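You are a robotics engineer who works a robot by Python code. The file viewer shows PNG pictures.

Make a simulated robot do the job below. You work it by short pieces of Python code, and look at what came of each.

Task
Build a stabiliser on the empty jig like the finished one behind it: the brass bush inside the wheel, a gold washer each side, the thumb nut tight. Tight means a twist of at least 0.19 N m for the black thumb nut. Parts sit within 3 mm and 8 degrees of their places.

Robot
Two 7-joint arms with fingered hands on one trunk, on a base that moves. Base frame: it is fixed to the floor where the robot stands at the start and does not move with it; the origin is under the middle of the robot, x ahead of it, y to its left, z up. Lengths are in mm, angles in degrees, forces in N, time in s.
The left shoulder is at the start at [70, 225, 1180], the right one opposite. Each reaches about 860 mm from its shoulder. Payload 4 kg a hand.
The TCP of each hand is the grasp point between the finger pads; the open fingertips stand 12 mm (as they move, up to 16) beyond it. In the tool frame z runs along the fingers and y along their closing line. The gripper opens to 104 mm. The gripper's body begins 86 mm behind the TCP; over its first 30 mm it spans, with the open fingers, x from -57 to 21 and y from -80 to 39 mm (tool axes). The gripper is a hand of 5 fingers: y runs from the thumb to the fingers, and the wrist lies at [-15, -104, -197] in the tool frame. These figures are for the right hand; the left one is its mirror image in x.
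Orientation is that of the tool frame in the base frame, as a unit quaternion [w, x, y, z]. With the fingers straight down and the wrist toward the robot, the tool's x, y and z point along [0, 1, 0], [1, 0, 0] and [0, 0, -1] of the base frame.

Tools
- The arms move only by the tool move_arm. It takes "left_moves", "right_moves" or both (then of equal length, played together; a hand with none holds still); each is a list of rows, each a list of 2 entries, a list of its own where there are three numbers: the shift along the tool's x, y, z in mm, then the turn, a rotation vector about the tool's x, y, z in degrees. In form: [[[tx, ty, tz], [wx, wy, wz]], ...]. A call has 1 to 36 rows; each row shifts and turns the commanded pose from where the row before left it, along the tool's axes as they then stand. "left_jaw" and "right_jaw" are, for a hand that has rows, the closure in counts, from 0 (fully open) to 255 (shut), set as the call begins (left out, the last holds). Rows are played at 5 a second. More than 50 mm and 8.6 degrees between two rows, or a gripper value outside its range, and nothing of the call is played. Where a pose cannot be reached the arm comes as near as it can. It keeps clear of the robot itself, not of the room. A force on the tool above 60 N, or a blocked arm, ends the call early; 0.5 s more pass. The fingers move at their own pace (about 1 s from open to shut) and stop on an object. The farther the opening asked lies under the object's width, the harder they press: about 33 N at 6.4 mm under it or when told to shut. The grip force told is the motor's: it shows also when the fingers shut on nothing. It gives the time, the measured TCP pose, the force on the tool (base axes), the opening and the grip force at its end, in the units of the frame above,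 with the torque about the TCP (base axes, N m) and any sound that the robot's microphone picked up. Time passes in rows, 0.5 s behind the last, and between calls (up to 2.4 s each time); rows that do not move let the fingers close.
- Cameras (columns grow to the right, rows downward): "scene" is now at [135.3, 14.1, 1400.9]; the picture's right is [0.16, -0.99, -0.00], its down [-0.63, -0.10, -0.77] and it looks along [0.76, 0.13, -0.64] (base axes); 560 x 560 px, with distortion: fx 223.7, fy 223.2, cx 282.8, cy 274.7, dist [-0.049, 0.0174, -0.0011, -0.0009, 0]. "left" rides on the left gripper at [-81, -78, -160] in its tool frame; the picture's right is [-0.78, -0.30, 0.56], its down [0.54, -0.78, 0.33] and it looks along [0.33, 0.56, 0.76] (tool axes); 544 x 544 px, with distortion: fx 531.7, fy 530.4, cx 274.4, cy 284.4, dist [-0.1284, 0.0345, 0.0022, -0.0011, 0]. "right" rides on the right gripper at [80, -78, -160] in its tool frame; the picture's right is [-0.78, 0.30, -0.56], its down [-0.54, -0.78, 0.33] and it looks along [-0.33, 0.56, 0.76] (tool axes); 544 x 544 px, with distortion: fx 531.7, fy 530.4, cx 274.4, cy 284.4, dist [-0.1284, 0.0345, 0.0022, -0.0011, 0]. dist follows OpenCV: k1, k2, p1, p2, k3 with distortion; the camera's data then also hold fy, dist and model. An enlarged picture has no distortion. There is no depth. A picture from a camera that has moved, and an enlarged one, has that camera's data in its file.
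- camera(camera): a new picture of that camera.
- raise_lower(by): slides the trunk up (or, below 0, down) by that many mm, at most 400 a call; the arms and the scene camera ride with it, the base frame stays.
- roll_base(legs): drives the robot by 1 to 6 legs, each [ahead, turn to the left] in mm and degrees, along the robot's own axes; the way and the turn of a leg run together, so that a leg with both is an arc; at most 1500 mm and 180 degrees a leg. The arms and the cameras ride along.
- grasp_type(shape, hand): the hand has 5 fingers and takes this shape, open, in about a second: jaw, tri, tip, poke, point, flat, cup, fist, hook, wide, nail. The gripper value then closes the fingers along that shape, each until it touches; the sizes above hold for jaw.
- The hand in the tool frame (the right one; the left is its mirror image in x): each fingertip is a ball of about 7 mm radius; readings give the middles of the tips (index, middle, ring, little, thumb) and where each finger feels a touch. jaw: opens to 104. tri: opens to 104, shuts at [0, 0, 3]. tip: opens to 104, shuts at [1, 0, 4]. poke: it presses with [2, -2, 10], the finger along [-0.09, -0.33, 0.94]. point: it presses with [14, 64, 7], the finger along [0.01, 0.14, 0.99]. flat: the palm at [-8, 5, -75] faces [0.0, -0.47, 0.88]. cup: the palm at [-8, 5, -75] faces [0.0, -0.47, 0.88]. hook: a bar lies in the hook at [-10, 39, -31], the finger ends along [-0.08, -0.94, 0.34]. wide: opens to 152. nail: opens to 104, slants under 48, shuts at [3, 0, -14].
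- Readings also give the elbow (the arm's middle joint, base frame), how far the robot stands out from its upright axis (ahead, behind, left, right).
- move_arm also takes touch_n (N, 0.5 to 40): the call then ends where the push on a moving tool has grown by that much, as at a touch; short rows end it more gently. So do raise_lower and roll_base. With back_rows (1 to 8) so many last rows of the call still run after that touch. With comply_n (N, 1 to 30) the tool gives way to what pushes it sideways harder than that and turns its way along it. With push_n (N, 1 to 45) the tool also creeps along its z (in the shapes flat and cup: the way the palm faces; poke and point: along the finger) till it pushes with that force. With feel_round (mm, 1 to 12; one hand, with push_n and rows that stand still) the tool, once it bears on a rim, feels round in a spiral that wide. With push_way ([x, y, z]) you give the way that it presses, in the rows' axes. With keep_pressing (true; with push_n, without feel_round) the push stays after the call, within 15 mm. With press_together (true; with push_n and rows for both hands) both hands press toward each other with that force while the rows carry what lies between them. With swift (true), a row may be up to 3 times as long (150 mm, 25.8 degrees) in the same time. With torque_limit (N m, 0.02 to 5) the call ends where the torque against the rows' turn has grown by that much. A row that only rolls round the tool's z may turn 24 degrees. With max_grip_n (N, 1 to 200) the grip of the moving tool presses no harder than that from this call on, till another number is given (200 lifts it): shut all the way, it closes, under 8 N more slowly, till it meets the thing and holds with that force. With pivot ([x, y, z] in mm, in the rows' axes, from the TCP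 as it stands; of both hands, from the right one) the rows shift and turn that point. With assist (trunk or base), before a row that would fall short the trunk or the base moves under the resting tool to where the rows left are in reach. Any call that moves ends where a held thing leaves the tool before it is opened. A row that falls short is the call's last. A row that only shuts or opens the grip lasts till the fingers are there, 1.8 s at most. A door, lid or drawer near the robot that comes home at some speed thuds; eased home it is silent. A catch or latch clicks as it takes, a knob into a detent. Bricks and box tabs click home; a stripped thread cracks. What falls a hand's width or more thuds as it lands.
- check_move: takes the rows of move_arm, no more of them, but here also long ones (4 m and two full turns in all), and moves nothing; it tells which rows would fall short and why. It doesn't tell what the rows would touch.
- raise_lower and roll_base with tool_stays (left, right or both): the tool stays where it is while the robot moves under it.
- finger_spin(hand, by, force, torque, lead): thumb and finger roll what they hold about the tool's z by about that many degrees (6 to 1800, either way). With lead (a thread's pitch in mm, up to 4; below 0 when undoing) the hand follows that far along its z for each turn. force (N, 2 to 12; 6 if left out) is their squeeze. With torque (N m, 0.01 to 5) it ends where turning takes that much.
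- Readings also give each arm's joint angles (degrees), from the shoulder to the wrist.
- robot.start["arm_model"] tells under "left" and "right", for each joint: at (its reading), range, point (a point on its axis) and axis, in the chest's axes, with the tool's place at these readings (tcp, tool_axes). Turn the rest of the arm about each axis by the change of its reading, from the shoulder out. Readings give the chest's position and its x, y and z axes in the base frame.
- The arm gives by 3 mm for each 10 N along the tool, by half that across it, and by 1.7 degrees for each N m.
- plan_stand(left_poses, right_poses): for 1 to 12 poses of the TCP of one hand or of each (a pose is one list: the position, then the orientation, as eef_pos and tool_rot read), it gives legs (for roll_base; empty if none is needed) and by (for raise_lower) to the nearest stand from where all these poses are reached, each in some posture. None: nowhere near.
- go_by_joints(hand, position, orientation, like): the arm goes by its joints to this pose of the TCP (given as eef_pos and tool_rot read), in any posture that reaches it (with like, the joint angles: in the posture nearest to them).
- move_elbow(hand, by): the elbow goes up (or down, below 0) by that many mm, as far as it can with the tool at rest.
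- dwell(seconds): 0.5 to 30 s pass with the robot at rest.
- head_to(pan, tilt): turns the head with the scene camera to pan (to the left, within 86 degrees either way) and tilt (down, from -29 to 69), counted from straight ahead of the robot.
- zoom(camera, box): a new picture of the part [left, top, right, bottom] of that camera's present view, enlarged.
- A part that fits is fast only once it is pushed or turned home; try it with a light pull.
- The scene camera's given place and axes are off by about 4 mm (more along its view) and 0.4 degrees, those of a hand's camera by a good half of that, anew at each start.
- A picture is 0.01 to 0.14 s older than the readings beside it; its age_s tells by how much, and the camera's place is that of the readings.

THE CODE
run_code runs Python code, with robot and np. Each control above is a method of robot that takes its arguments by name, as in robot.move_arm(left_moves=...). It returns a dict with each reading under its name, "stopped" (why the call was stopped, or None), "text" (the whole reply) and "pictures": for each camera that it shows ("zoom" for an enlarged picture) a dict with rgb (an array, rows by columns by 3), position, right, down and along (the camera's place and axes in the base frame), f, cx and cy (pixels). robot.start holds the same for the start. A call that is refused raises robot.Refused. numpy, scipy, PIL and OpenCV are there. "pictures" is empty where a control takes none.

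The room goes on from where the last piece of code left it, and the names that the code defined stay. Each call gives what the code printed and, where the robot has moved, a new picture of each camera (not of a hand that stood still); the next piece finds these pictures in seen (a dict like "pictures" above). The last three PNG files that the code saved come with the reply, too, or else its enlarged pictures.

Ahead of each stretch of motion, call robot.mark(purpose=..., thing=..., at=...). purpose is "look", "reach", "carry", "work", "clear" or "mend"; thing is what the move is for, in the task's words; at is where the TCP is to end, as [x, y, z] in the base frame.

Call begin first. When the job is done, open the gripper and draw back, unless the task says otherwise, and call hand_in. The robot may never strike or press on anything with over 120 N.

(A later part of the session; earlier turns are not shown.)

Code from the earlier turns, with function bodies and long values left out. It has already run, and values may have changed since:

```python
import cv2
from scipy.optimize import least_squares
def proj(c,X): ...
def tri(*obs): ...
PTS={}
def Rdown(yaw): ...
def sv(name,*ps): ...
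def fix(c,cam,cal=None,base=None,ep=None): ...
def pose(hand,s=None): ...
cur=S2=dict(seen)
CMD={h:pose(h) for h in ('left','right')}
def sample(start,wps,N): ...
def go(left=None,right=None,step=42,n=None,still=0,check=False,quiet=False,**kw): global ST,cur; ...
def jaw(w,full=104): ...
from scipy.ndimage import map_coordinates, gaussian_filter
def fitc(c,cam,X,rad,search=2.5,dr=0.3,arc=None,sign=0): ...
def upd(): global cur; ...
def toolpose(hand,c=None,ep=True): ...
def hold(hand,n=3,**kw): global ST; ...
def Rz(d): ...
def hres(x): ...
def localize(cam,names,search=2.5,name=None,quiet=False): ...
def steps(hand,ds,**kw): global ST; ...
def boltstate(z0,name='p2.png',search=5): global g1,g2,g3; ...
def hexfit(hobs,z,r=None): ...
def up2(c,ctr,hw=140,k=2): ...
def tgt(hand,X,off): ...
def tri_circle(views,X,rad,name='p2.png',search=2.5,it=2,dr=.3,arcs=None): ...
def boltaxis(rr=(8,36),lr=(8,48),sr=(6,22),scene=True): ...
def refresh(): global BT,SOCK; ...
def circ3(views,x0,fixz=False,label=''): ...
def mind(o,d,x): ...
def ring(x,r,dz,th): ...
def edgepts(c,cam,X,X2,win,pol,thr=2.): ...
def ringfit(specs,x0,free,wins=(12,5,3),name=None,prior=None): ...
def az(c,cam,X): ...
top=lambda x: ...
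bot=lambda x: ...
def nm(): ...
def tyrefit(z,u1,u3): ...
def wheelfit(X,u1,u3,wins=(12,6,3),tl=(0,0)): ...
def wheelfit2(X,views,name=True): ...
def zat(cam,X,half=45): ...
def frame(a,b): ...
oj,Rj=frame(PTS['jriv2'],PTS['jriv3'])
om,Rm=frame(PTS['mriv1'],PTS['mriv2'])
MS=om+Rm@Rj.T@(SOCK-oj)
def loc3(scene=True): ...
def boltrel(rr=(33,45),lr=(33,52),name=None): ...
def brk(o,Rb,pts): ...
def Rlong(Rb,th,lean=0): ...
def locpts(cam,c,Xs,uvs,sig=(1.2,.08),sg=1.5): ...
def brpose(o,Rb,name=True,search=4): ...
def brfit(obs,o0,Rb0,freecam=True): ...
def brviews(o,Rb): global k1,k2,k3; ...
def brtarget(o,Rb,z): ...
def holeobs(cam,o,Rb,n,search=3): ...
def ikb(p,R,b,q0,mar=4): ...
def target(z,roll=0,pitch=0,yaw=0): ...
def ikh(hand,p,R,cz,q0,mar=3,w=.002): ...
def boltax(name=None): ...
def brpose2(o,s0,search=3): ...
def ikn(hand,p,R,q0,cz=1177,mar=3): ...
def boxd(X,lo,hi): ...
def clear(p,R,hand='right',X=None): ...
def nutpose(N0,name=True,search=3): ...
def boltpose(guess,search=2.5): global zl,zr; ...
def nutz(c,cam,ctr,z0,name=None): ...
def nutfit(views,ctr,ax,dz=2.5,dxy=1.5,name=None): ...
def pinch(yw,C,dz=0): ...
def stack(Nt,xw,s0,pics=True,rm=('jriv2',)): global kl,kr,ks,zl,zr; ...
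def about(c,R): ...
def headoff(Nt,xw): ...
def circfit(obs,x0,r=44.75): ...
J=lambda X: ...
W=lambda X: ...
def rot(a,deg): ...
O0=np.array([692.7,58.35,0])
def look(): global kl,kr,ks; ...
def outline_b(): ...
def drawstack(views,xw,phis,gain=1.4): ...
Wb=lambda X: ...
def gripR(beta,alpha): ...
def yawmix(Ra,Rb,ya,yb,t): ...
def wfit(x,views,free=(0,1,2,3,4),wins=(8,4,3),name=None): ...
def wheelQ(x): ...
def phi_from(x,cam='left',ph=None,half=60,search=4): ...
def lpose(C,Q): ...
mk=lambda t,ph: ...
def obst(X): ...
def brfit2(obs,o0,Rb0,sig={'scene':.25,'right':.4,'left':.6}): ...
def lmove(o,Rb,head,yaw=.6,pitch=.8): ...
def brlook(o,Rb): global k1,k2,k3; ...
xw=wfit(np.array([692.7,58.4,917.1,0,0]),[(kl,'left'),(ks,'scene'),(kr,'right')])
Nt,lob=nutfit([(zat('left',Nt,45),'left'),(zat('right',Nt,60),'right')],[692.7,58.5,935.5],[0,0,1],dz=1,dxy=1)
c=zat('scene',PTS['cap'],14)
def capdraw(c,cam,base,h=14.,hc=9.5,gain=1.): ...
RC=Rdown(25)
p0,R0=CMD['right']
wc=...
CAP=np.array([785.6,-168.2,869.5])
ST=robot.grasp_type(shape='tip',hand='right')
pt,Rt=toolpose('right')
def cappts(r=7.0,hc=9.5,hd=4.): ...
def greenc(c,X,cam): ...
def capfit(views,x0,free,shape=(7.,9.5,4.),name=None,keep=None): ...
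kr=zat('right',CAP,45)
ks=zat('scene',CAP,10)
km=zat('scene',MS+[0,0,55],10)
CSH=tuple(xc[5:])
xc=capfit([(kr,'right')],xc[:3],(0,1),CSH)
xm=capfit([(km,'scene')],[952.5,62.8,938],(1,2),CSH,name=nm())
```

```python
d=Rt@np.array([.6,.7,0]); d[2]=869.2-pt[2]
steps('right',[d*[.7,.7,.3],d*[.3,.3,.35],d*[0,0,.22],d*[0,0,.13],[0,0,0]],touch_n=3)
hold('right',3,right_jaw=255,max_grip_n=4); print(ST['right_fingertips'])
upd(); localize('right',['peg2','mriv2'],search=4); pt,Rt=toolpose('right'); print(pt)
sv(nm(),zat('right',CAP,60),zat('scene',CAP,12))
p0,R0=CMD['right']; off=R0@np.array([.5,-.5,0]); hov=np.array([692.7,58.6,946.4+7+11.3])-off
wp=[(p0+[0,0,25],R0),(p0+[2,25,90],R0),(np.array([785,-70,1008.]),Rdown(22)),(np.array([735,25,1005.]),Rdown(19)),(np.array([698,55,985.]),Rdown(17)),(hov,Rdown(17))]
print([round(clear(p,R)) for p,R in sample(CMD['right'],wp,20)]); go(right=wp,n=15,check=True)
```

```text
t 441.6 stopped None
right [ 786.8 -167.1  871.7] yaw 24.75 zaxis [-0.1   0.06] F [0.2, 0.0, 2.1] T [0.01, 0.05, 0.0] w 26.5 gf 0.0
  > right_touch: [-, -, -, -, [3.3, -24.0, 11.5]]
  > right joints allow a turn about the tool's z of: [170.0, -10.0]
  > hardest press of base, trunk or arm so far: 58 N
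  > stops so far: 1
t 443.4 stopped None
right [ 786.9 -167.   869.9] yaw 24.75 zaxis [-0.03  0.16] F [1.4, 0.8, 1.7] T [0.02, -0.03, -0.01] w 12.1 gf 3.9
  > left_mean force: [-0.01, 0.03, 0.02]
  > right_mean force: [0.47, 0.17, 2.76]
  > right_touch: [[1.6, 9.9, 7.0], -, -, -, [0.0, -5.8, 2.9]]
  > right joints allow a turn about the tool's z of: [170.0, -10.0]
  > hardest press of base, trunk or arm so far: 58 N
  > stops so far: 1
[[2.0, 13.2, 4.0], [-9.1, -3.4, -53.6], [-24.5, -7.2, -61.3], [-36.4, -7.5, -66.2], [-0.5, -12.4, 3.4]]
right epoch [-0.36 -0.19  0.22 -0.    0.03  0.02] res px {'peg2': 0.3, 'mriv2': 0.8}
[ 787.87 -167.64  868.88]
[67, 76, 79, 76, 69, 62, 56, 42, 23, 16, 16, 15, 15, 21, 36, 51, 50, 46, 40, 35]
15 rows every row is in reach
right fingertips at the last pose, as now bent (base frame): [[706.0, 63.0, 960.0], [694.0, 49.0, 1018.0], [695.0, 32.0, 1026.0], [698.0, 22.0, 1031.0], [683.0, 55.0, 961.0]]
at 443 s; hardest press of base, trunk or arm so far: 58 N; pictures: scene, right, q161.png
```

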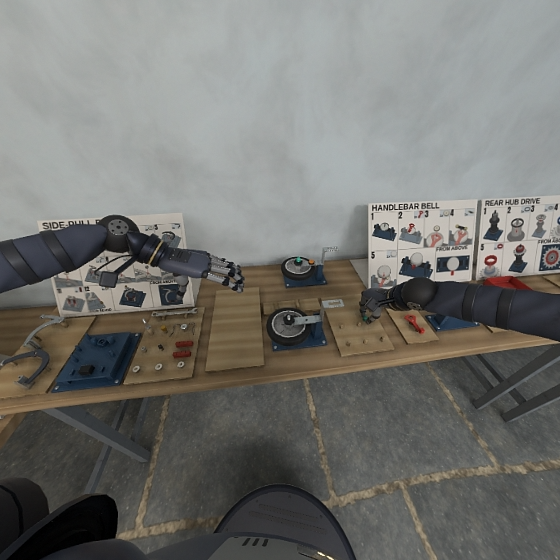

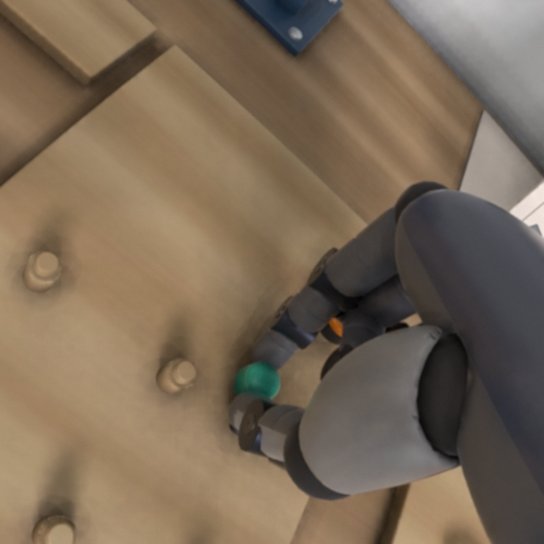

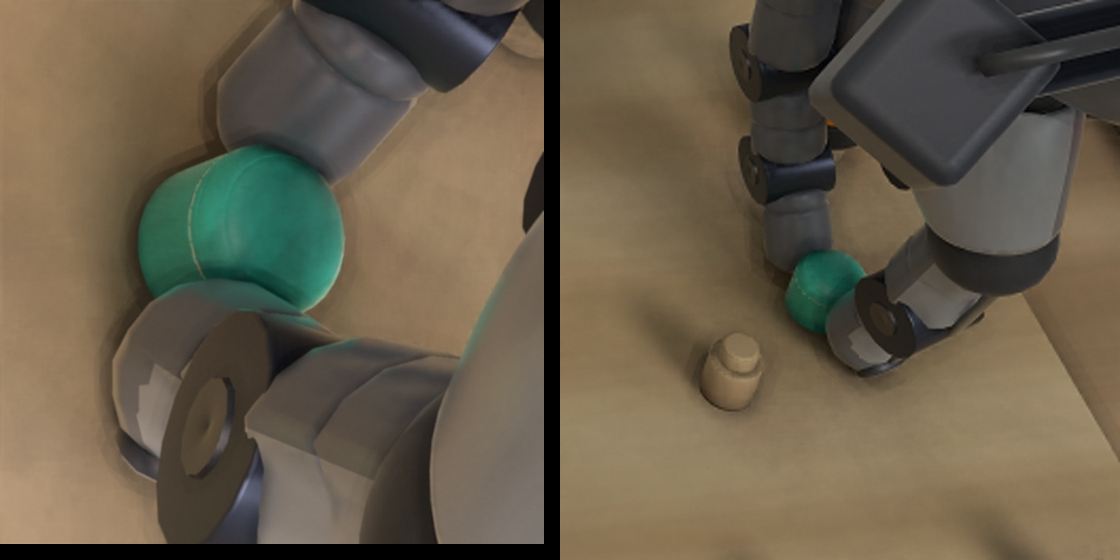

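```python
robot.mark(purpose='carry',thing='green cap',at=(hov-[0,0,15]).round(0).tolist())
wp=[(p0+[0,0,4],R0)]+wp
go(right=wp,n=16,still=1); print(ST['right_fingertips'])
upd(); localize('left',['jriv1','jriv2'],search=3); localize('scene',['jriv2','jriv3'],search=4); localize('right',['jriv2','mriv1'],search=3.5)
pt,Rt=toolpose('right'); C0=pt+Rt@[1,0,11]
V=[(zat('right',C0+[0,0,5],50),'right'),(zat('left',C0+[0,0,2],28),'left'),(zat('scene',C0+[0,0,2],10),'scene')]
sv(nm(),*[np.clip(c['rgb']*1.3,0,255).astype(np.uint8) for c,cam in V])
```

```text
t 446.9 stopped None
right [694.8  57.9 963.1] yaw 17.09 zaxis [-0.18  0.14] F [-0.4, 0.0, 0.2] T [-0.03, -0.02, -0.01] w 12.1 gf 4.3
  > right_touch: [[0.4, 8.3, 3.0], -, -, -, [-0.2, -6.1, 3.2]]
  > right joints allow a turn about the tool's z of: [130.0, -50.0]
  > hardest press of base, trunk or arm so far: 58 N
  > stops so far: 1
[[2.0, 13.2, 4.0], [-9.0, -3.2, -54.8], [-26.0, -5.8, -61.9], [-35.9, -6.4, -68.0], [-0.5, -12.4, 3.4]]
left epoch [-0.72  0.08  0.09  0.01  0.04  0.  ] res px {'jriv1': 0.6, 'jriv2': 0.5}
scene epoch [-0.05 -0.14  0.05 -0.02  0.01 -0.  ] res px {'jriv2': 0.2, 'jriv3': 0.2}
right epoch [-0.56 -0.21  0.09  0.01  0.01 -0.03] res px {'jriv2': 0.8, 'mriv1': 0.8}
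at 447 s; hardest press of base, trunk or arm so far: 58 N; pictures: scene, right, q162.png
```

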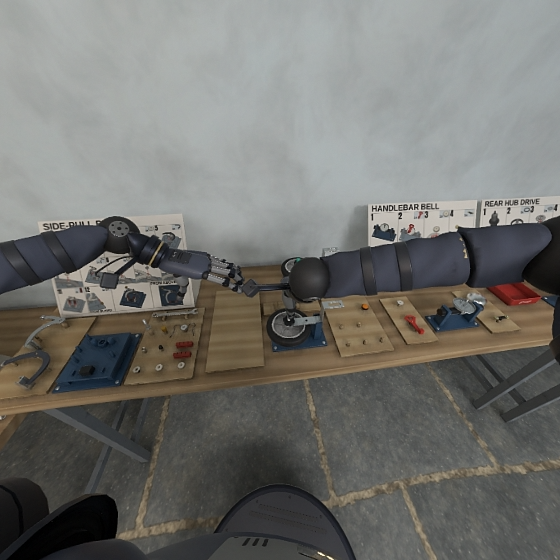

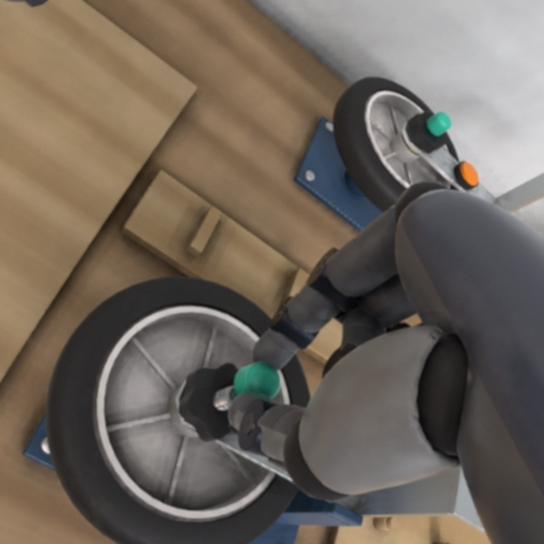

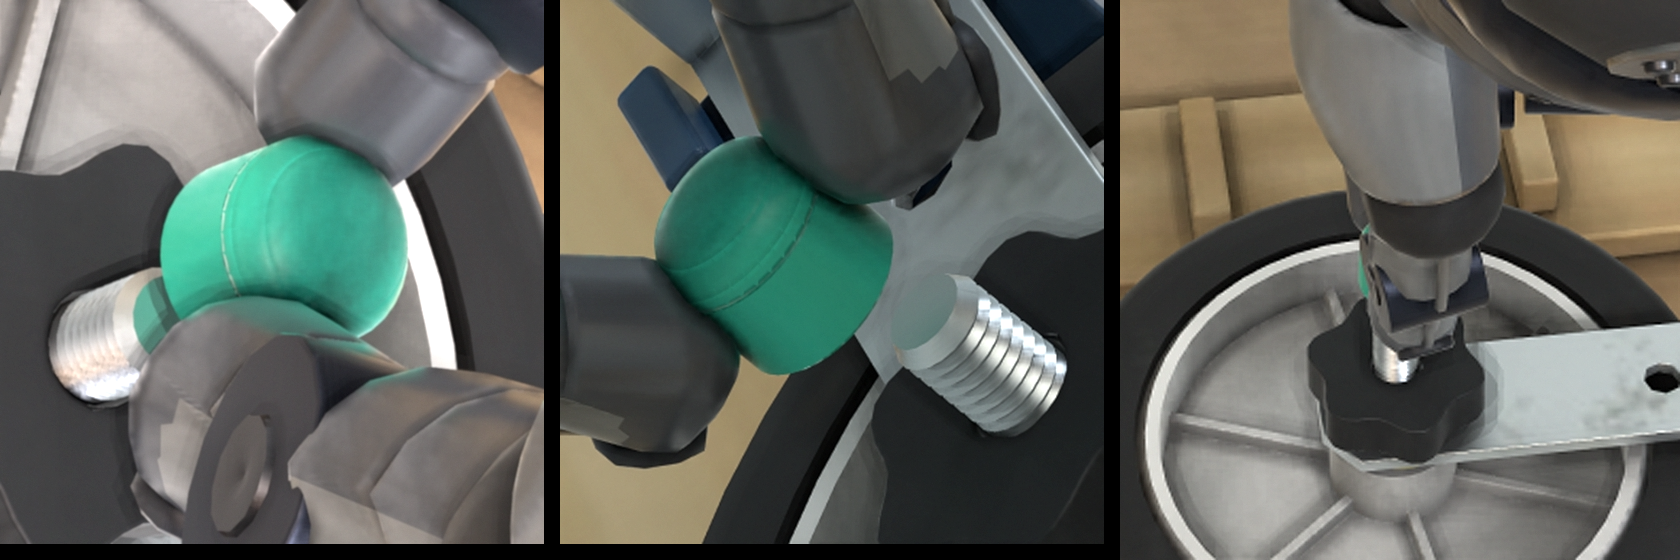

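```python
def ringres(c,cam,x,r,dz,uv):
    U=proj(fix(c,cam),ring(np.array(x[:5]),r,dz,np.arange(0,360,.25))); return np.array([np.linalg.norm(U-q,axis=1).min() for q in np.array(uv,float)])
seam0=[(160,260),(172,205),(190,178),(166,300),(190,340),(230,370)]
zs_=min(np.arange(3,10,.05),key=lambda z:ringres(kr,'right',xc,6.9,z,seam0).mean()); print('seam height',zs_,ringres(kr,'right',xc,6.9,zs_,seam0).round(1))
SR=[(248,156),(236,180),(227,215),(226,250),(230,275),(236,294)]
SL=[(252,205),(243,228),(225,253),(203,276),(180,294),(158,306)]
def capfit2(V,x0,seams,shape,name=None):
    Cs=[greenc(c,np.array(x0[:3])+[0,0,7],cam)[::3] for c,cam in V]
    def hull(x,c,cam): return cv2.convexHull(proj(fix(c,cam),x[:3]+cappts(shape[0],shape[1],x[5])@wheelQ(x).T).astype(np.float32))
    def res(x):
        r=[]
        for (c,cam),C,S in zip(V,Cs,seams):
            h=hull(x,c,cam); d=np.array([cv2.pointPolygonTest(h,(float(u),float(v)),True) for u,v in C]); r.append(np.where(d>3,3+(d-3)*.02,d)*.5)
            if S: r.append(ringres(c,cam,x,6.9,zs_,S))
        return np.concatenate(r+[[(x[5]-3.5)*2]])
    x=np.array(list(x0[:5])+[3.5],float)
    s=least_squares(res,x,loss='soft_l1',jac=lambda y:np.stack([(res(y+e*.03)-res(y-e*.03))/.06 for e in np.eye(len(y))],1)); x=s.x; print('cap',x,'med %.2f'%np.median(abs(s.fun)))
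    ims=[]
    for c,cam in V:
        im=np.clip(c['rgb']*1.3,0,255).astype(np.uint8); cv2.polylines(im,[hull(x,c,cam).round().astype(np.int32)],True,(255,0,0),1)
        for u,v in proj(fix(c,cam),ring(x[:5],6.9,zs_,np.arange(0,360,8.))): cv2.circle(im,(int(u),int(v)),1,(0,0,255),-1)
        ims.append(im)
    if name: sv(name,*ims)
    return x
best=[capfit2(V[:2],[*(C0+dd),0,t],(SR,SL),(6.9,9.2),name=nm() if t==-8 else None) for dd,t in (([0,0,0],0),([0,1.5,0],-8))]
xk=best[1]
Bt,e=tri((fix(V[0][0],'right'),(162,312)),(fix(V[1][0],'left'),(364.5,311))); print('bolt top',Bt,e)
Y,rr,im=fitc(V[1][0],'left',[692.7,58.6,946.5],3.15,1.5); print(Y)
```

```text
seam height 8.34999999999998 [0.8 1.  4.1 0.1 1.  0.7]
cap [695.19  59.96 952.56   2.77  -1.79   4.9 ] med 1.53
cap [693.82  63.89 951.8    9.65 -23.52   7.49] med 1.62
bolt top [691.41  60.81 947.22] [0.16 0.16]
[692.19  59.72 946.5 ]
at 447 s; hardest press of base, trunk or arm so far: 58 N; pictures: q163.png
```

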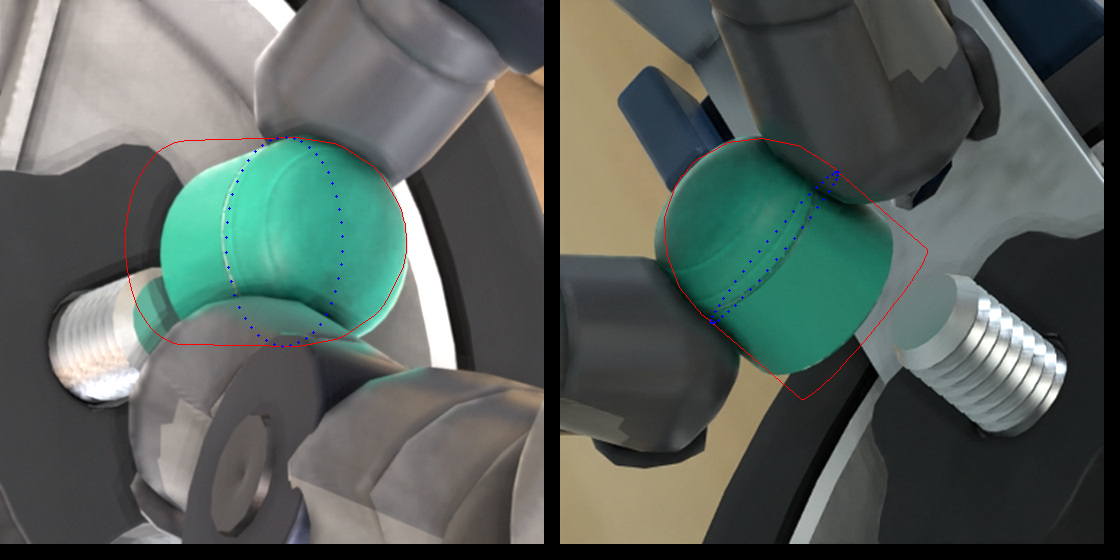

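```python
bot0=[(135,198),(113,225),(102,265),(105,310),(125,355),(160,385),(200,393)]
BR=[(185,185),(170,208),(162,240),(163,275),(170,302),(178,316)]; BL=[(332,238),(330,270),(315,305),(290,338),(260,360),(230,373),(208,373)]
def sres(c,cam,x,r,dz,uv):
    U=proj(fix(c,cam),ring(np.array(x[:5]),r,dz,np.arange(0,360,.25))); ctr=U.mean(0); out=[]
    for q in np.array(uv,float):
        i=np.linalg.norm(U-q,axis=1).argmin(); t=U[(i+1)%len(U)]-U[i-1]; n=np.array([t[1],-t[0]])/np.linalg.norm(t); out.append((q-U[i])@n)
    return np.array(out)
def res(y):
    x=y[:5]; r,zs=y[5:7]; x0=[y[7],y[8],858,0,0]
    return np.concatenate([sres(V[0][0],'right',x,r,0,BR),sres(V[0][0],'right',x,r,zs,SR),sres(V[1][0],'left',x,r,0,BL),sres(V[1][0],'left',x,r,zs,SL),sres(kr,'right',x0,r,0,bot0),sres(kr,'right',x0,r,zs,seam0),[(r-7)*5]])
s=least_squares(res,[695,60,952.5,2,-3,7,8,786.2,-167.9],loss='soft_l1',jac=lambda y:np.stack([(res(y+e*.02)-res(y-e*.02))/.04 for e in np.eye(len(y))],1))
print(s.x,np.sqrt(np.diag(np.linalg.inv(s.jac.T@s.jac))),s.fun.round(1)); xk=s.x[:5]; rC,zC=s.x[5:7]
ims=[]
for c,cam in V:
    im=np.clip(c['rgb']*1.3,0,255).astype(np.uint8)
    for dz in (0,zC):
        for u,v in proj(fix(c,cam),ring(xk,rC,dz,np.arange(0,360,8.))): cv2.circle(im,(int(u),int(v)),1,(255,0,0),-1)
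    ims.append(im)
sv(nm(),*ims)
xw=wfit(xw,[(zat('left',[692,52,905],100),'left'),(zat('scene',[700,30,915],45),'scene'),(zat('right',[690,55,925],150),'right')])
Nt,lob=nutfit([(zat('left',Nt,45),'left'),(zat('right',Nt,70),'right'),(zat('scene',Nt,14),'scene')],[692.6,58.8,935.5],[0,0,1],dz=1,dxy=1)
```

```text
[ 695.65   59.84  953.7    -1.03   -0.86    7.32    8.45  786.72 -167.99] [0.09 0.12 0.09 0.56 0.69 0.07 0.09 0.09 0.06] [ 1.9  0.6  0.4 -0.3 -1.4 -0.6 -2.1  0.8  1.3 -0.6 -3.  -5.2  7.7  3.   0.1 -1.8 -0.5 -0.7 -0.7  1.9 -0.1  0.5  0.8  0.4 -0.8 -0.  -0.6  0.8  0.8 -0.5 -0.
  3.2 -0.1  0.8  0.2 -1.6 -0.3 -0.1  1.6]
fit [692.39  59.37 917.11  -0.01   0.58] sd [0.04 0.04 0.05 0.07 0.07] med res 0.25 403
nut top [691.97  59.3  935.64] lobe at 26.0 score 4.87
at 447 s; hardest press of base, trunk or arm so far: 58 N; pictures: q164.png
```

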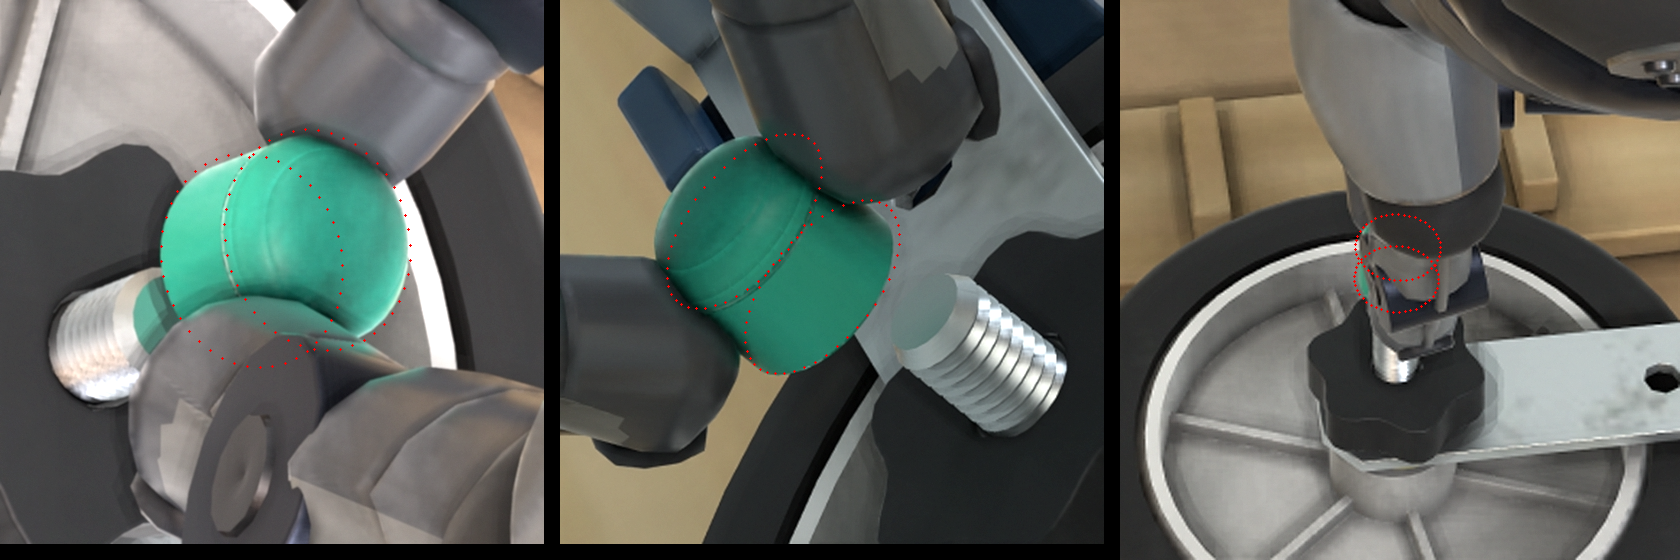

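```python
steps('right',[[-2,-.4,-1.5],[-1.3,-.2,-2],[0,0,-1.3],[0,0,0]],touch_n=3)
upd(); localize('left',['jriv1','jriv2'],search=3,quiet=True); localize('scene',['jriv2','jriv3'],search=4,quiet=True); localize('right',['jriv2','mriv1'],search=3.5,quiet=True)
pt2,Rt2=toolpose('right'); xk2=xk.copy(); xk2[:3]+=pt2-pt+[-.25,.25,0]; print('cap bottom now',xk2[:3])
V2=[(zat('right',xk2[:3]+[0,0,3],50),'right'),(zat('left',xk2[:3],28),'left'),(zat('scene',xk2[:3],10),'scene')]
ims=[]
for c,cam in V2:
    im=np.clip(c['rgb']*1.3,0,255).astype(np.uint8)
    for x_,r_,dz,col in ((xk2,7.05,0,(255,0,0)),(xk2,7.05,zC,(255,0,0)),(np.array([692,59.5,946.5,0,0]),3.15,0,(0,0,255)),(np.array([692,59.35,935.6,0,0]),4.35,0,(255,255,0))):
        for u,v in proj(fix(c,cam),ring(x_,r_,dz,np.arange(0,360,8.))): cv2.circle(im,(int(u),int(v)),1,col,-1)
    ims.append(im)
sv(nm(),*ims)
```

```text
t 447.9 stopped None
right [692.8  56.9 958.9] yaw 17.09 zaxis [-0.18  0.14] F [-0.1, 0.3, -0.1] T [-0.03, 0.01, 0.0] w 12.1 gf 3.9
  > right_touch: [[0.3, 7.5, 4.0], -, -, -, [0.3, -6.4, 2.9]]
  > right joints allow a turn about the tool's z of: [130.0, -50.0]
  > hardest press of base, trunk or arm so far: 58 N
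  > stops so far: 1
cap bottom now [692.06  59.17 949.34]
at 448 s; hardest press of base, trunk or arm so far: 58 N; pictures: scene, right, q165.png
```

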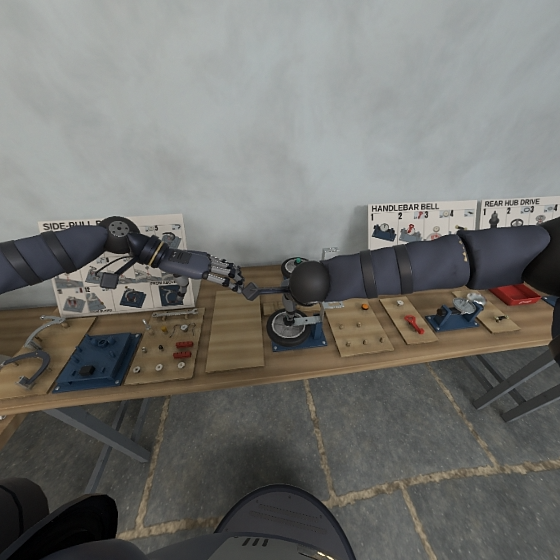

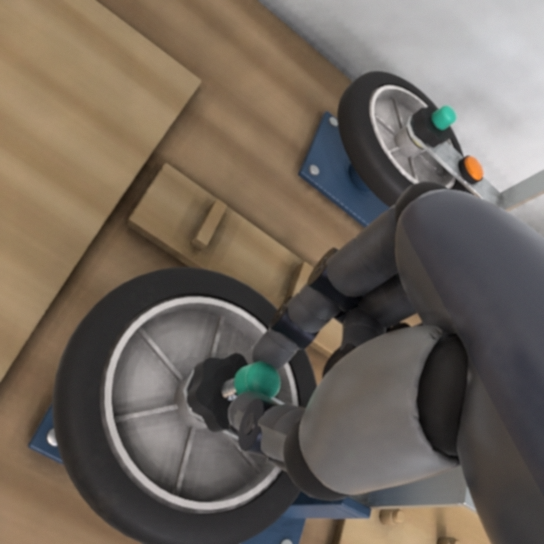

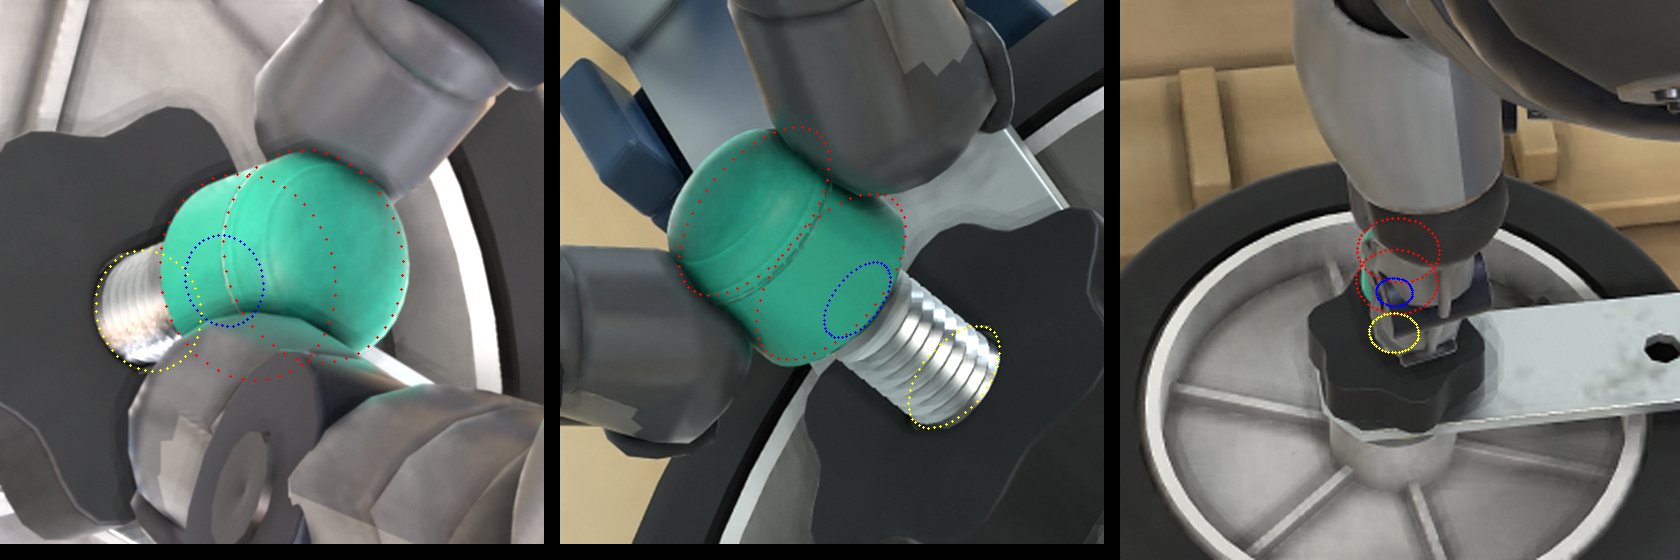

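```python
steps('right',[[.1,.3,-1.5]]+[[0,0,-1.5]]*7+[[0,0,0]]*2,touch_n=2.5)
def caplook(z):
    global V2
    upd(); localize('left',['jriv1','jriv2'],search=3,quiet=True); localize('scene',['jriv2','jriv3'],search=4,quiet=True); localize('right',['jriv2','mriv1'],search=3.5,quiet=True)
    X=np.array([692.2,59.3,z,0,0]); print('tool',toolpose('right')[0])
    V2=[(zat('right',X[:3]+[0,0,3],50),'right'),(zat('left',X[:3],28),'left'),(zat('scene',X[:3],10),'scene')]
    ims=[]
    for c,cam in V2:
        im=np.clip(c['rgb']*1.3,0,255).astype(np.uint8)
        for x_,r_,dz,col in ((X,7.05,0,(255,0,0)),(X,7.05,zC,(255,0,0)),(np.array([692.2,59.2,935.6,0,0]),4.35,0,(255,255,0))):
            for u,v in proj(fix(c,cam),ring(x_,r_,dz,np.arange(0,360,8.))): cv2.circle(im,(int(u),int(v)),1,col,-1)
        ims.append(im)
    sv(nm(),*ims)
zc=949.2+pose('right')[0][2]-958.9; print(zc); caplook(zc)
```

```text
t 450.1 stopped None
right [690.   58.4 948. ] yaw 17.09 zaxis [-0.18  0.14] F [0.3, 0.2, -0.1] T [0.04, 0.02, 0.02] w 11.6 gf 3.7
  > left_mean force: [-0.21, -0.35, 0.0]
  > right_mean force: [0.14, 0.04, 0.29]
  > right_touch: [[-0.2, 8.1, 2.7], -, -, -, [-0.4, -6.2, 1.3]]
  > right joints allow a turn about the tool's z of: [130.0, -50.0]
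  > hardest press of base, trunk or arm so far: 58 N
  > stops so far: 1
938.3000000000001
tool [690.44  58.26 947.21]
at 450 s; hardest press of base, trunk or arm so far: 58 N; pictures: scene, right, q166.png
```

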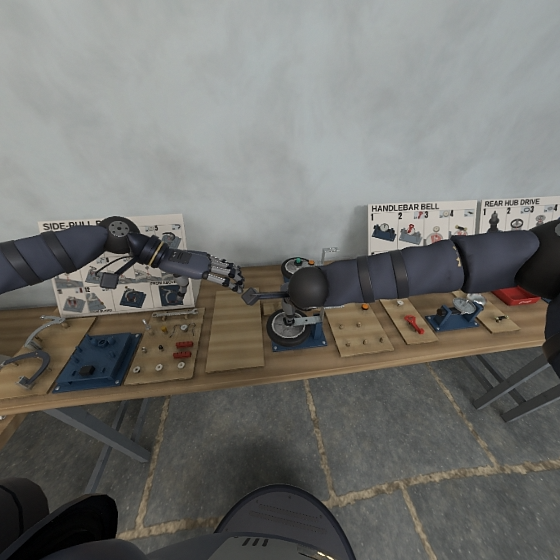

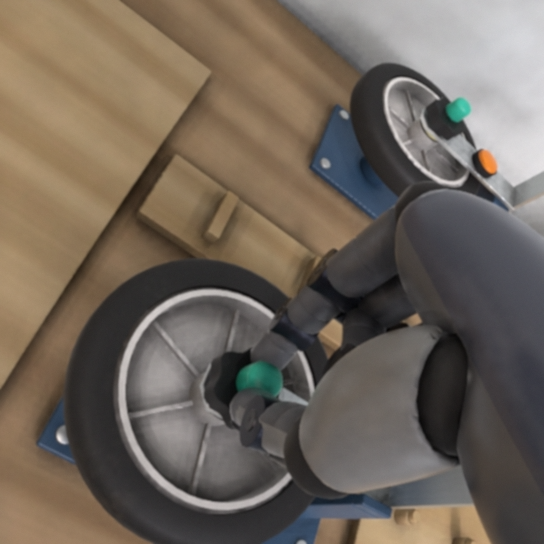

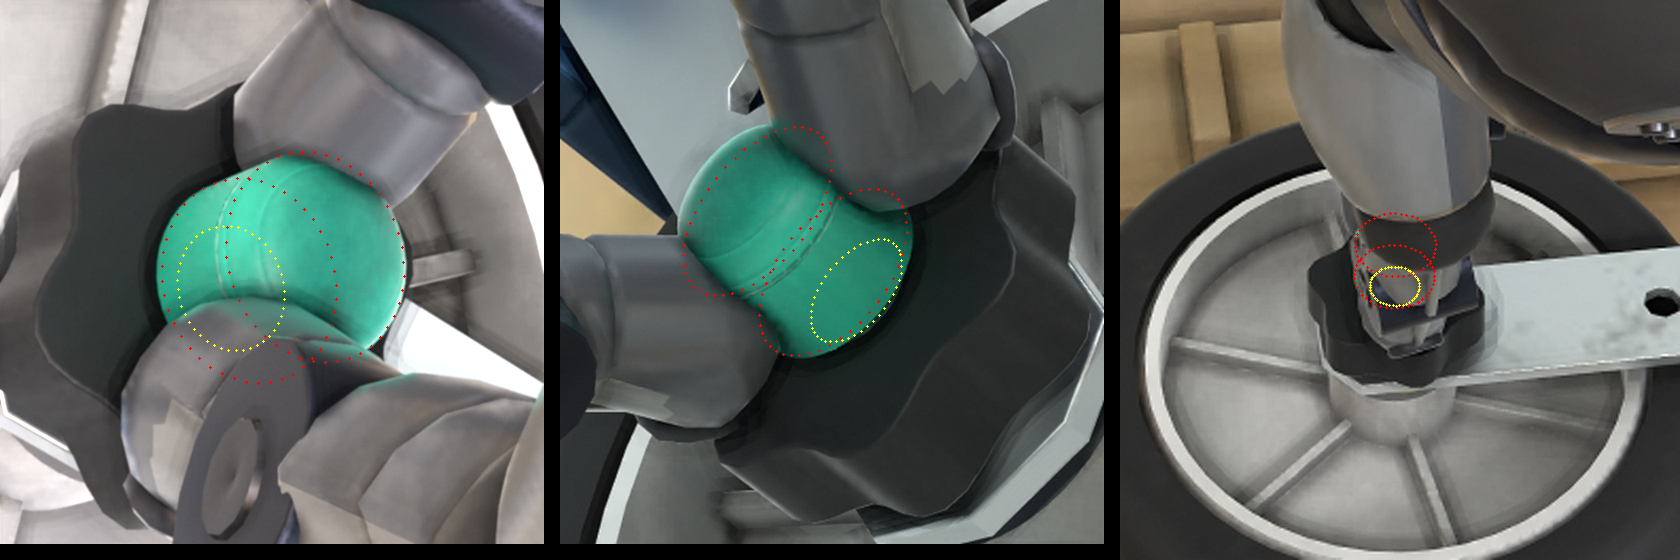

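```python
robot.mark(purpose='work',thing='green cap',at=[692,59,960])
hold('right',1,right_jaw=jaw(22))
pt,Rt=toolpose('right'); d=np.array([692.2,59.3,0])-Rt@np.array([.6,-.3,0])-pt; d[2]=0; print(d)
steps('right',[[0,0,7],d*.5+[0,0,8],d*.5+[0,0,3]])
hold('right',2,right_jaw=jaw(1.5),max_grip_n=12); print(ST['right_fingertips'])
caplook(937.8)
pt,Rt=toolpose('right'); tips=np.array(ST['right_fingertips']); print('tips',(pt+tips[[0,4]]@Rt.T))
```

```text
t 451.4 stopped None
right [689.8  58.5 947.8] yaw 17.09 zaxis [-0.18  0.14] F [-0.6, 0.4, 1.0] T [-0.02, 0.0, 0.0] w 22.8 gf 0.1
  > left_mean force: [-0.18, 0.04, 0.12]
  > right_mean force: [0.07, -0.09, 0.08]
  > right joints allow a turn about the tool's z of: [130.0, -50.0]
  > hardest press of base, trunk or arm so far: 58 N
  > stops so far: 1
[2.23 0.55 0.  ]
t 452.5 stopped None
right [694.5  58.5 964.3] yaw 17.09 zaxis [-0.18  0.14] F [0.5, -0.3, 0.4] T [-0.01, 0.0, 0.02] w 23.5 gf 0.1
  > right joints allow a turn about the tool's z of: [130.0, -50.0]
  > hardest press of base, trunk or arm so far: 58 N
  > stops so far: 1
t 454.2 stopped None
right [694.6  58.3 963.8] yaw 17.09 zaxis [-0.18  0.14] F [0.3, -0.3, 0.7] T [-0.02, 0.0, 0.03] w 0.0 gf 12.1
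  > left_mean force: [-0.05, -0.22, 0.16]
  > right_mean force: [0.02, 0.23, 0.11]
  > right joints allow a turn about the tool's z of: [130.0, -50.0]
  > hardest press of base, trunk or arm so far: 58 N
  > stops so far: 1
[[2.0, 1.8, 4.2], [-8.0, -3.1, -50.1], [-25.5, -6.5, -58.3], [-35.9, -8.0, -64.0], [0.0, -7.5, 2.2]]
tool [693.1   58.33 964.09]
tips [[694.24  60.78 959.9 ]
 [685.94  56.13 961.89]]
at 454 s; hardest press of base, trunk or arm so far: 58 N; pictures: scene, right, q167.png
```

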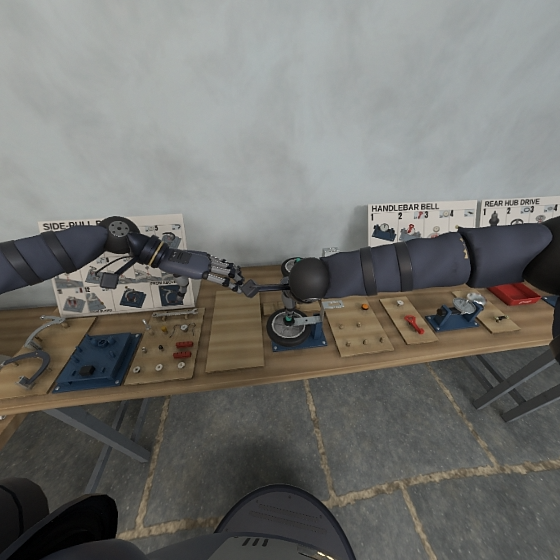

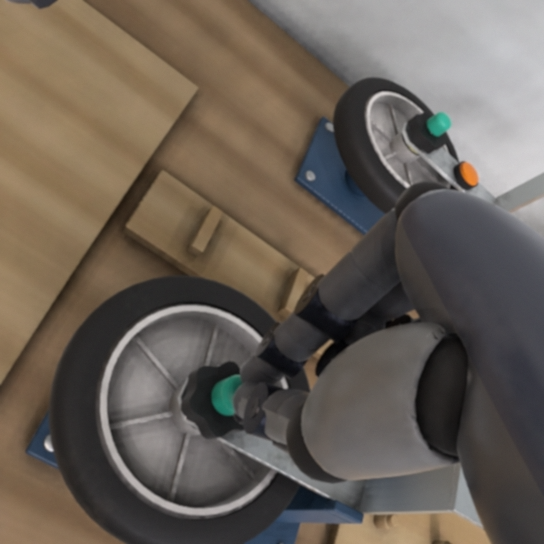

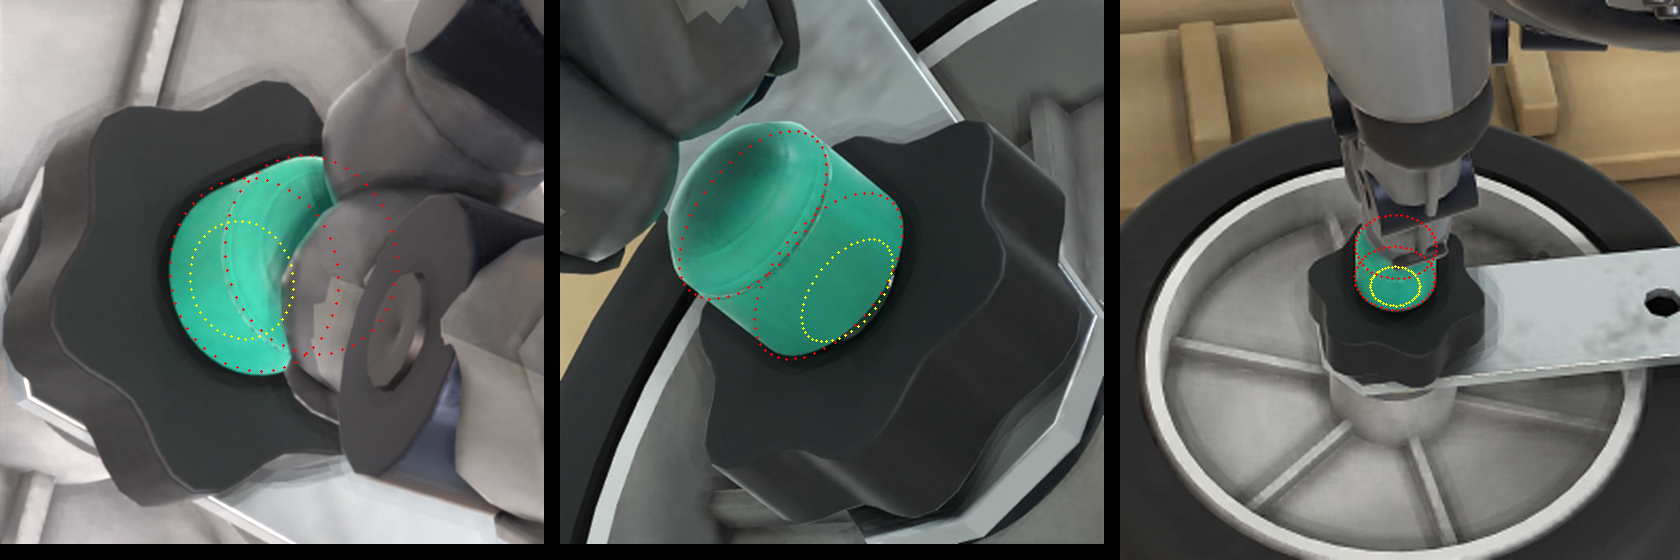

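```python
steps('right',[[-1.1,-.9,-.6]]+[[0,0,-.8]]*16+[[0,0,4],[0,0,8]],touch_n=12,back_rows=2,max_grip_n=5); print(ST['right_fingertips'])
caplook(937.8)
```

```text
t 459.0 stopped None
right [692.5  59.2 967.4] yaw 17.09 zaxis [-0.12  0.23] F [0.5, -0.3, -0.3] T [0.01, -0.03, 0.0] w 0.0 gf 5.1
  > right joints allow a turn about the tool's z of: [130.0, -50.0]
  > a touch in row 18; it went on from row 19
  > heard: snap
  > hardest press of base, trunk or arm so far: 58 N
  > stops so far: 1
[[1.9, 2.0, 2.7], [-9.7, -4.1, -47.8], [-25.1, -6.2, -55.9], [-37.0, -8.5, -62.4], [-0.6, -9.1, 3.9]]
tool [692.06  58.14 966.  ]
at 464 s; hardest press of base, trunk or arm so far: 58 N; pictures: scene, q168.png
```

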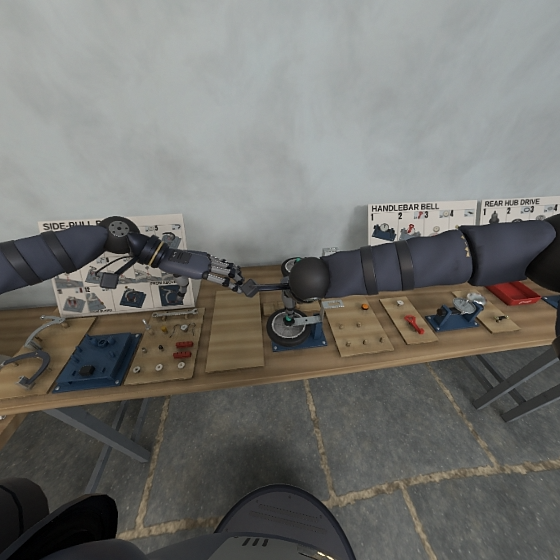

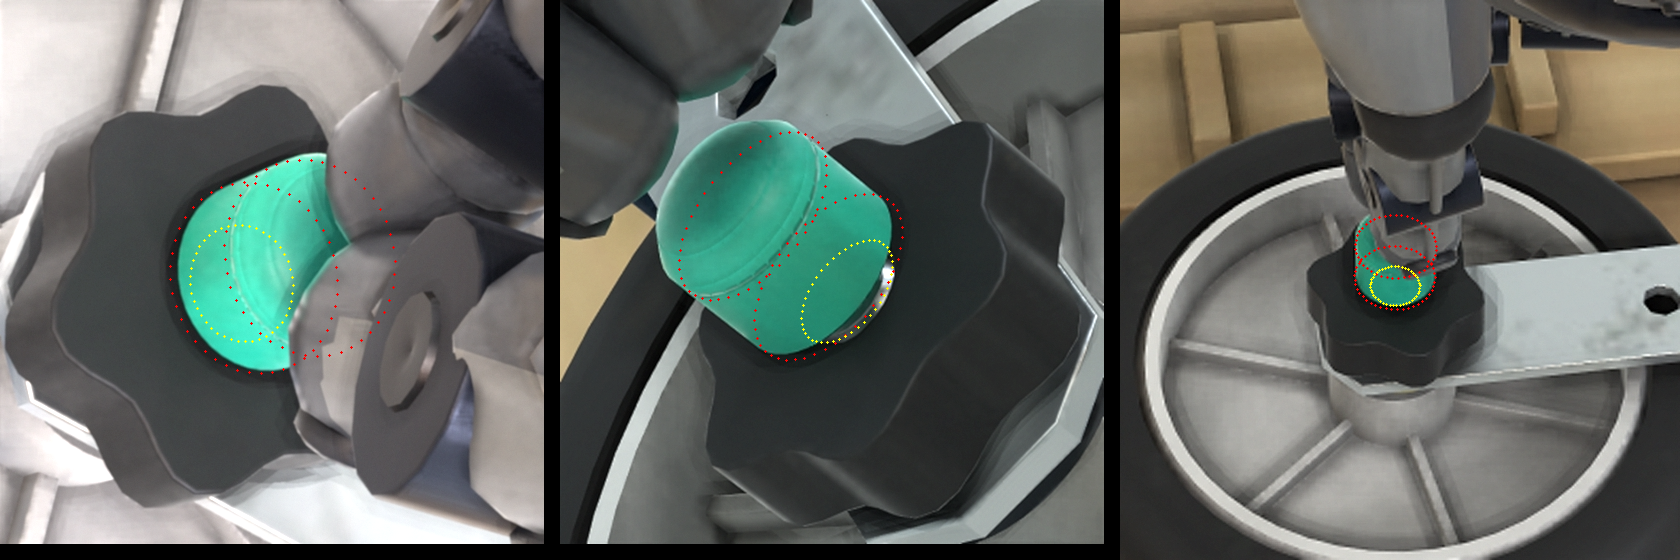

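```python
localize('scene',['jriv2','jriv3','peg2','peg4','mriv2'],search=4)
RF=PTS['refl'].copy(); c1=zat('scene',RF-[0,0,4],9); c2=zat('left',RF-[0,0,4],22)
MR=MS+Rm@np.array([47.9,0,42.2]) if Rm.shape==(3,3) else None; print(MR)
c3=zat('right',MR,25)
def rdraw(c,cam,X,rings,gain=1.4):
    im=np.clip(c['rgb']*gain,0,255).astype(np.uint8)
    for r_,dz,col in rings:
        for u,v in proj(fix(c,cam),ring(np.array([*X[:3],0,0]) if len(X)==3 else np.array(X),r_,dz,np.arange(0,360,8.))): cv2.circle(im,(int(u),int(v)),1,col,-1)
    return im
RG_=((9.75,0,(255,0,0)),(10.9,0,(0,255,0)),(10.9,-6,(0,255,255)))
sv(nm(),rdraw(c1,'scene',RF,RG_),rdraw(c2,'left',RF,RG_),rdraw(c3,'right',MR,RG_))
def Rlean(yaw,th): return Rdown(yaw)@rot([0,1,0],-th)
print(Rlean(17,22)[:,2])
PC=np.array([.5,-.6,3.5])
def rpose(C,R): return (np.array(C,float)-R@PC,R)
for yw in (-25,-10,35,50):
    p,R=rpose(RF-[0,0,2.5],Rlean(yw,22)); q,e,pts=ikh('right',p,R,1178,np.array(ST['right_joint angles'],float),w=.03); print(yw,round(clear(p,R)),q.round(0),round(e,1))
HOLE=O0+Rj@[47.8,0,923.85]
for yw in (5,17,30):
    p,R=rpose(HOLE+[0,0,5],Rlean(yw,22)); q,e,pts=ikh('right',p,R,1178,np.array(ST['right_joint angles'],float),w=.03); print('at jig',yw,round(clear(p,R)),q.round(0),round(e,1),'camera',(p+R@[86,-88,-174]).round(0))
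```

```text
scene epoch [-0.1  -0.15  0.03 -0.03  0.04  0.02] res px {'jriv2': 0.6, 'jriv3': 0.6, 'peg2': 0.6, 'peg4': 0.2, 'mriv2': 5.1}
[966.66  17.02 930.93]
[ 0.11 -0.36 -0.93]
-25 2 [  96.   11. -124.   68. -112.   77.  -97.] 0.0
-10 0 [  99.   15. -127.   77. -118.   68. -102.] 0.0
35 20 [ 106.   27. -135.   90. -129.   33. -128.] 0.0
50 52 [ 110.   26. -144.   89. -125.   16. -139.] 0.1
at jig 5 5 [ 108.   -0. -120.   96. -113.   79.  -90.] 0.0 camera [ 607.  150. 1061.]
at jig 17 6 [ 109.    3. -121.  101. -119.   72.  -96.] 0.0 camera [ 580.  126. 1061.]
at jig 30 4 [ 110.    7. -122.  106. -124.   64. -104.] 0.0 camera [ 558.   95. 1061.]
at 470 s; hardest press of base, trunk or arm so far: 58 N; pictures: q169.png
```

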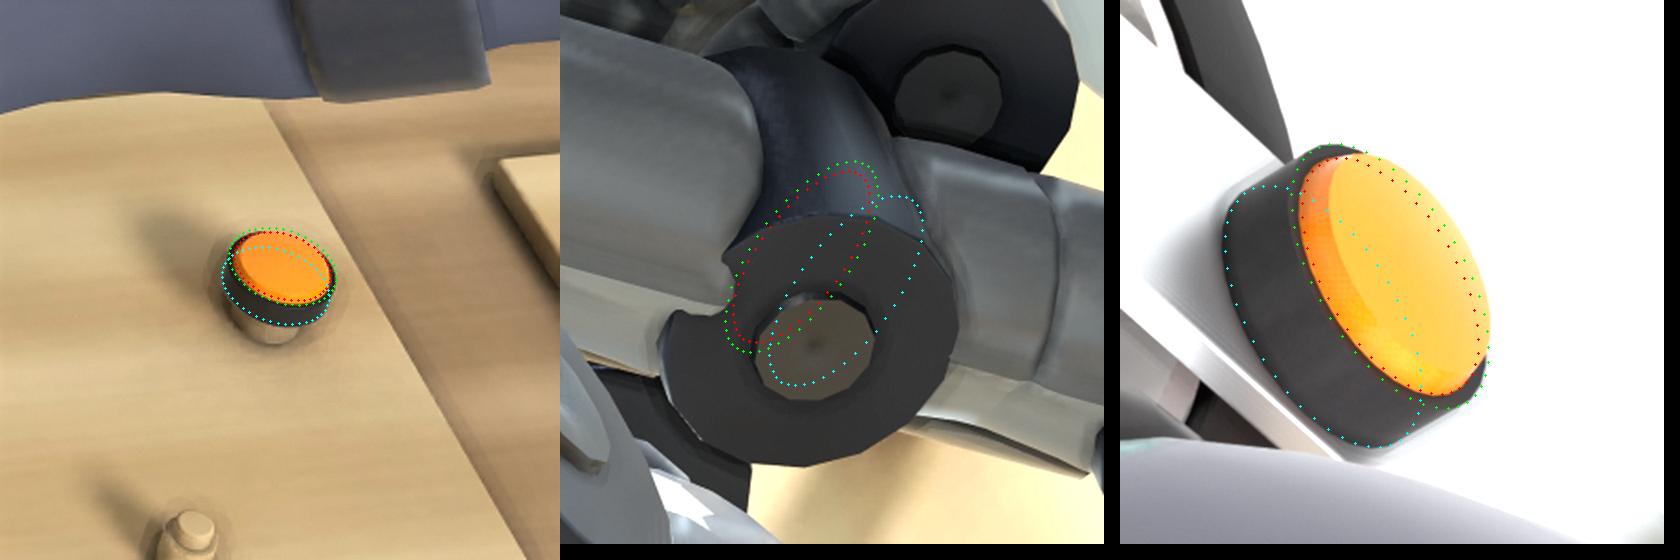

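```python
upd()
from PIL import Image
for k in cur: Image.fromarray(np.array(cur[k]['rgb'],np.uint8)).resize((1000,1000),Image.LANCZOS).save(f'/tmp/now_{k}.png')
print(list(PTS.keys()))
```

```text
['bolt', 'brb', 'brs', 'bush', 'hub', 'jriv1', 'jriv2', 'jriv3', 'mriv1', 'mriv2', 'nut', 'peg1', 'peg2', 'peg3', 'refl', 'sock', 'trayNE', 'wflat', 'wpegtop', 'jriv4', 'sc107', 'sc167', 'sc227', 'sc287', 'sc347', 'sc47', 'w1', 'cap', 'peg4', 'hubtop', 'brb0', 'brs0', 'peg5']
at 472 s; hardest press of base, trunk or arm so far: 58 N; pictures: now_scene.png, now_left.png, now_right.png
```

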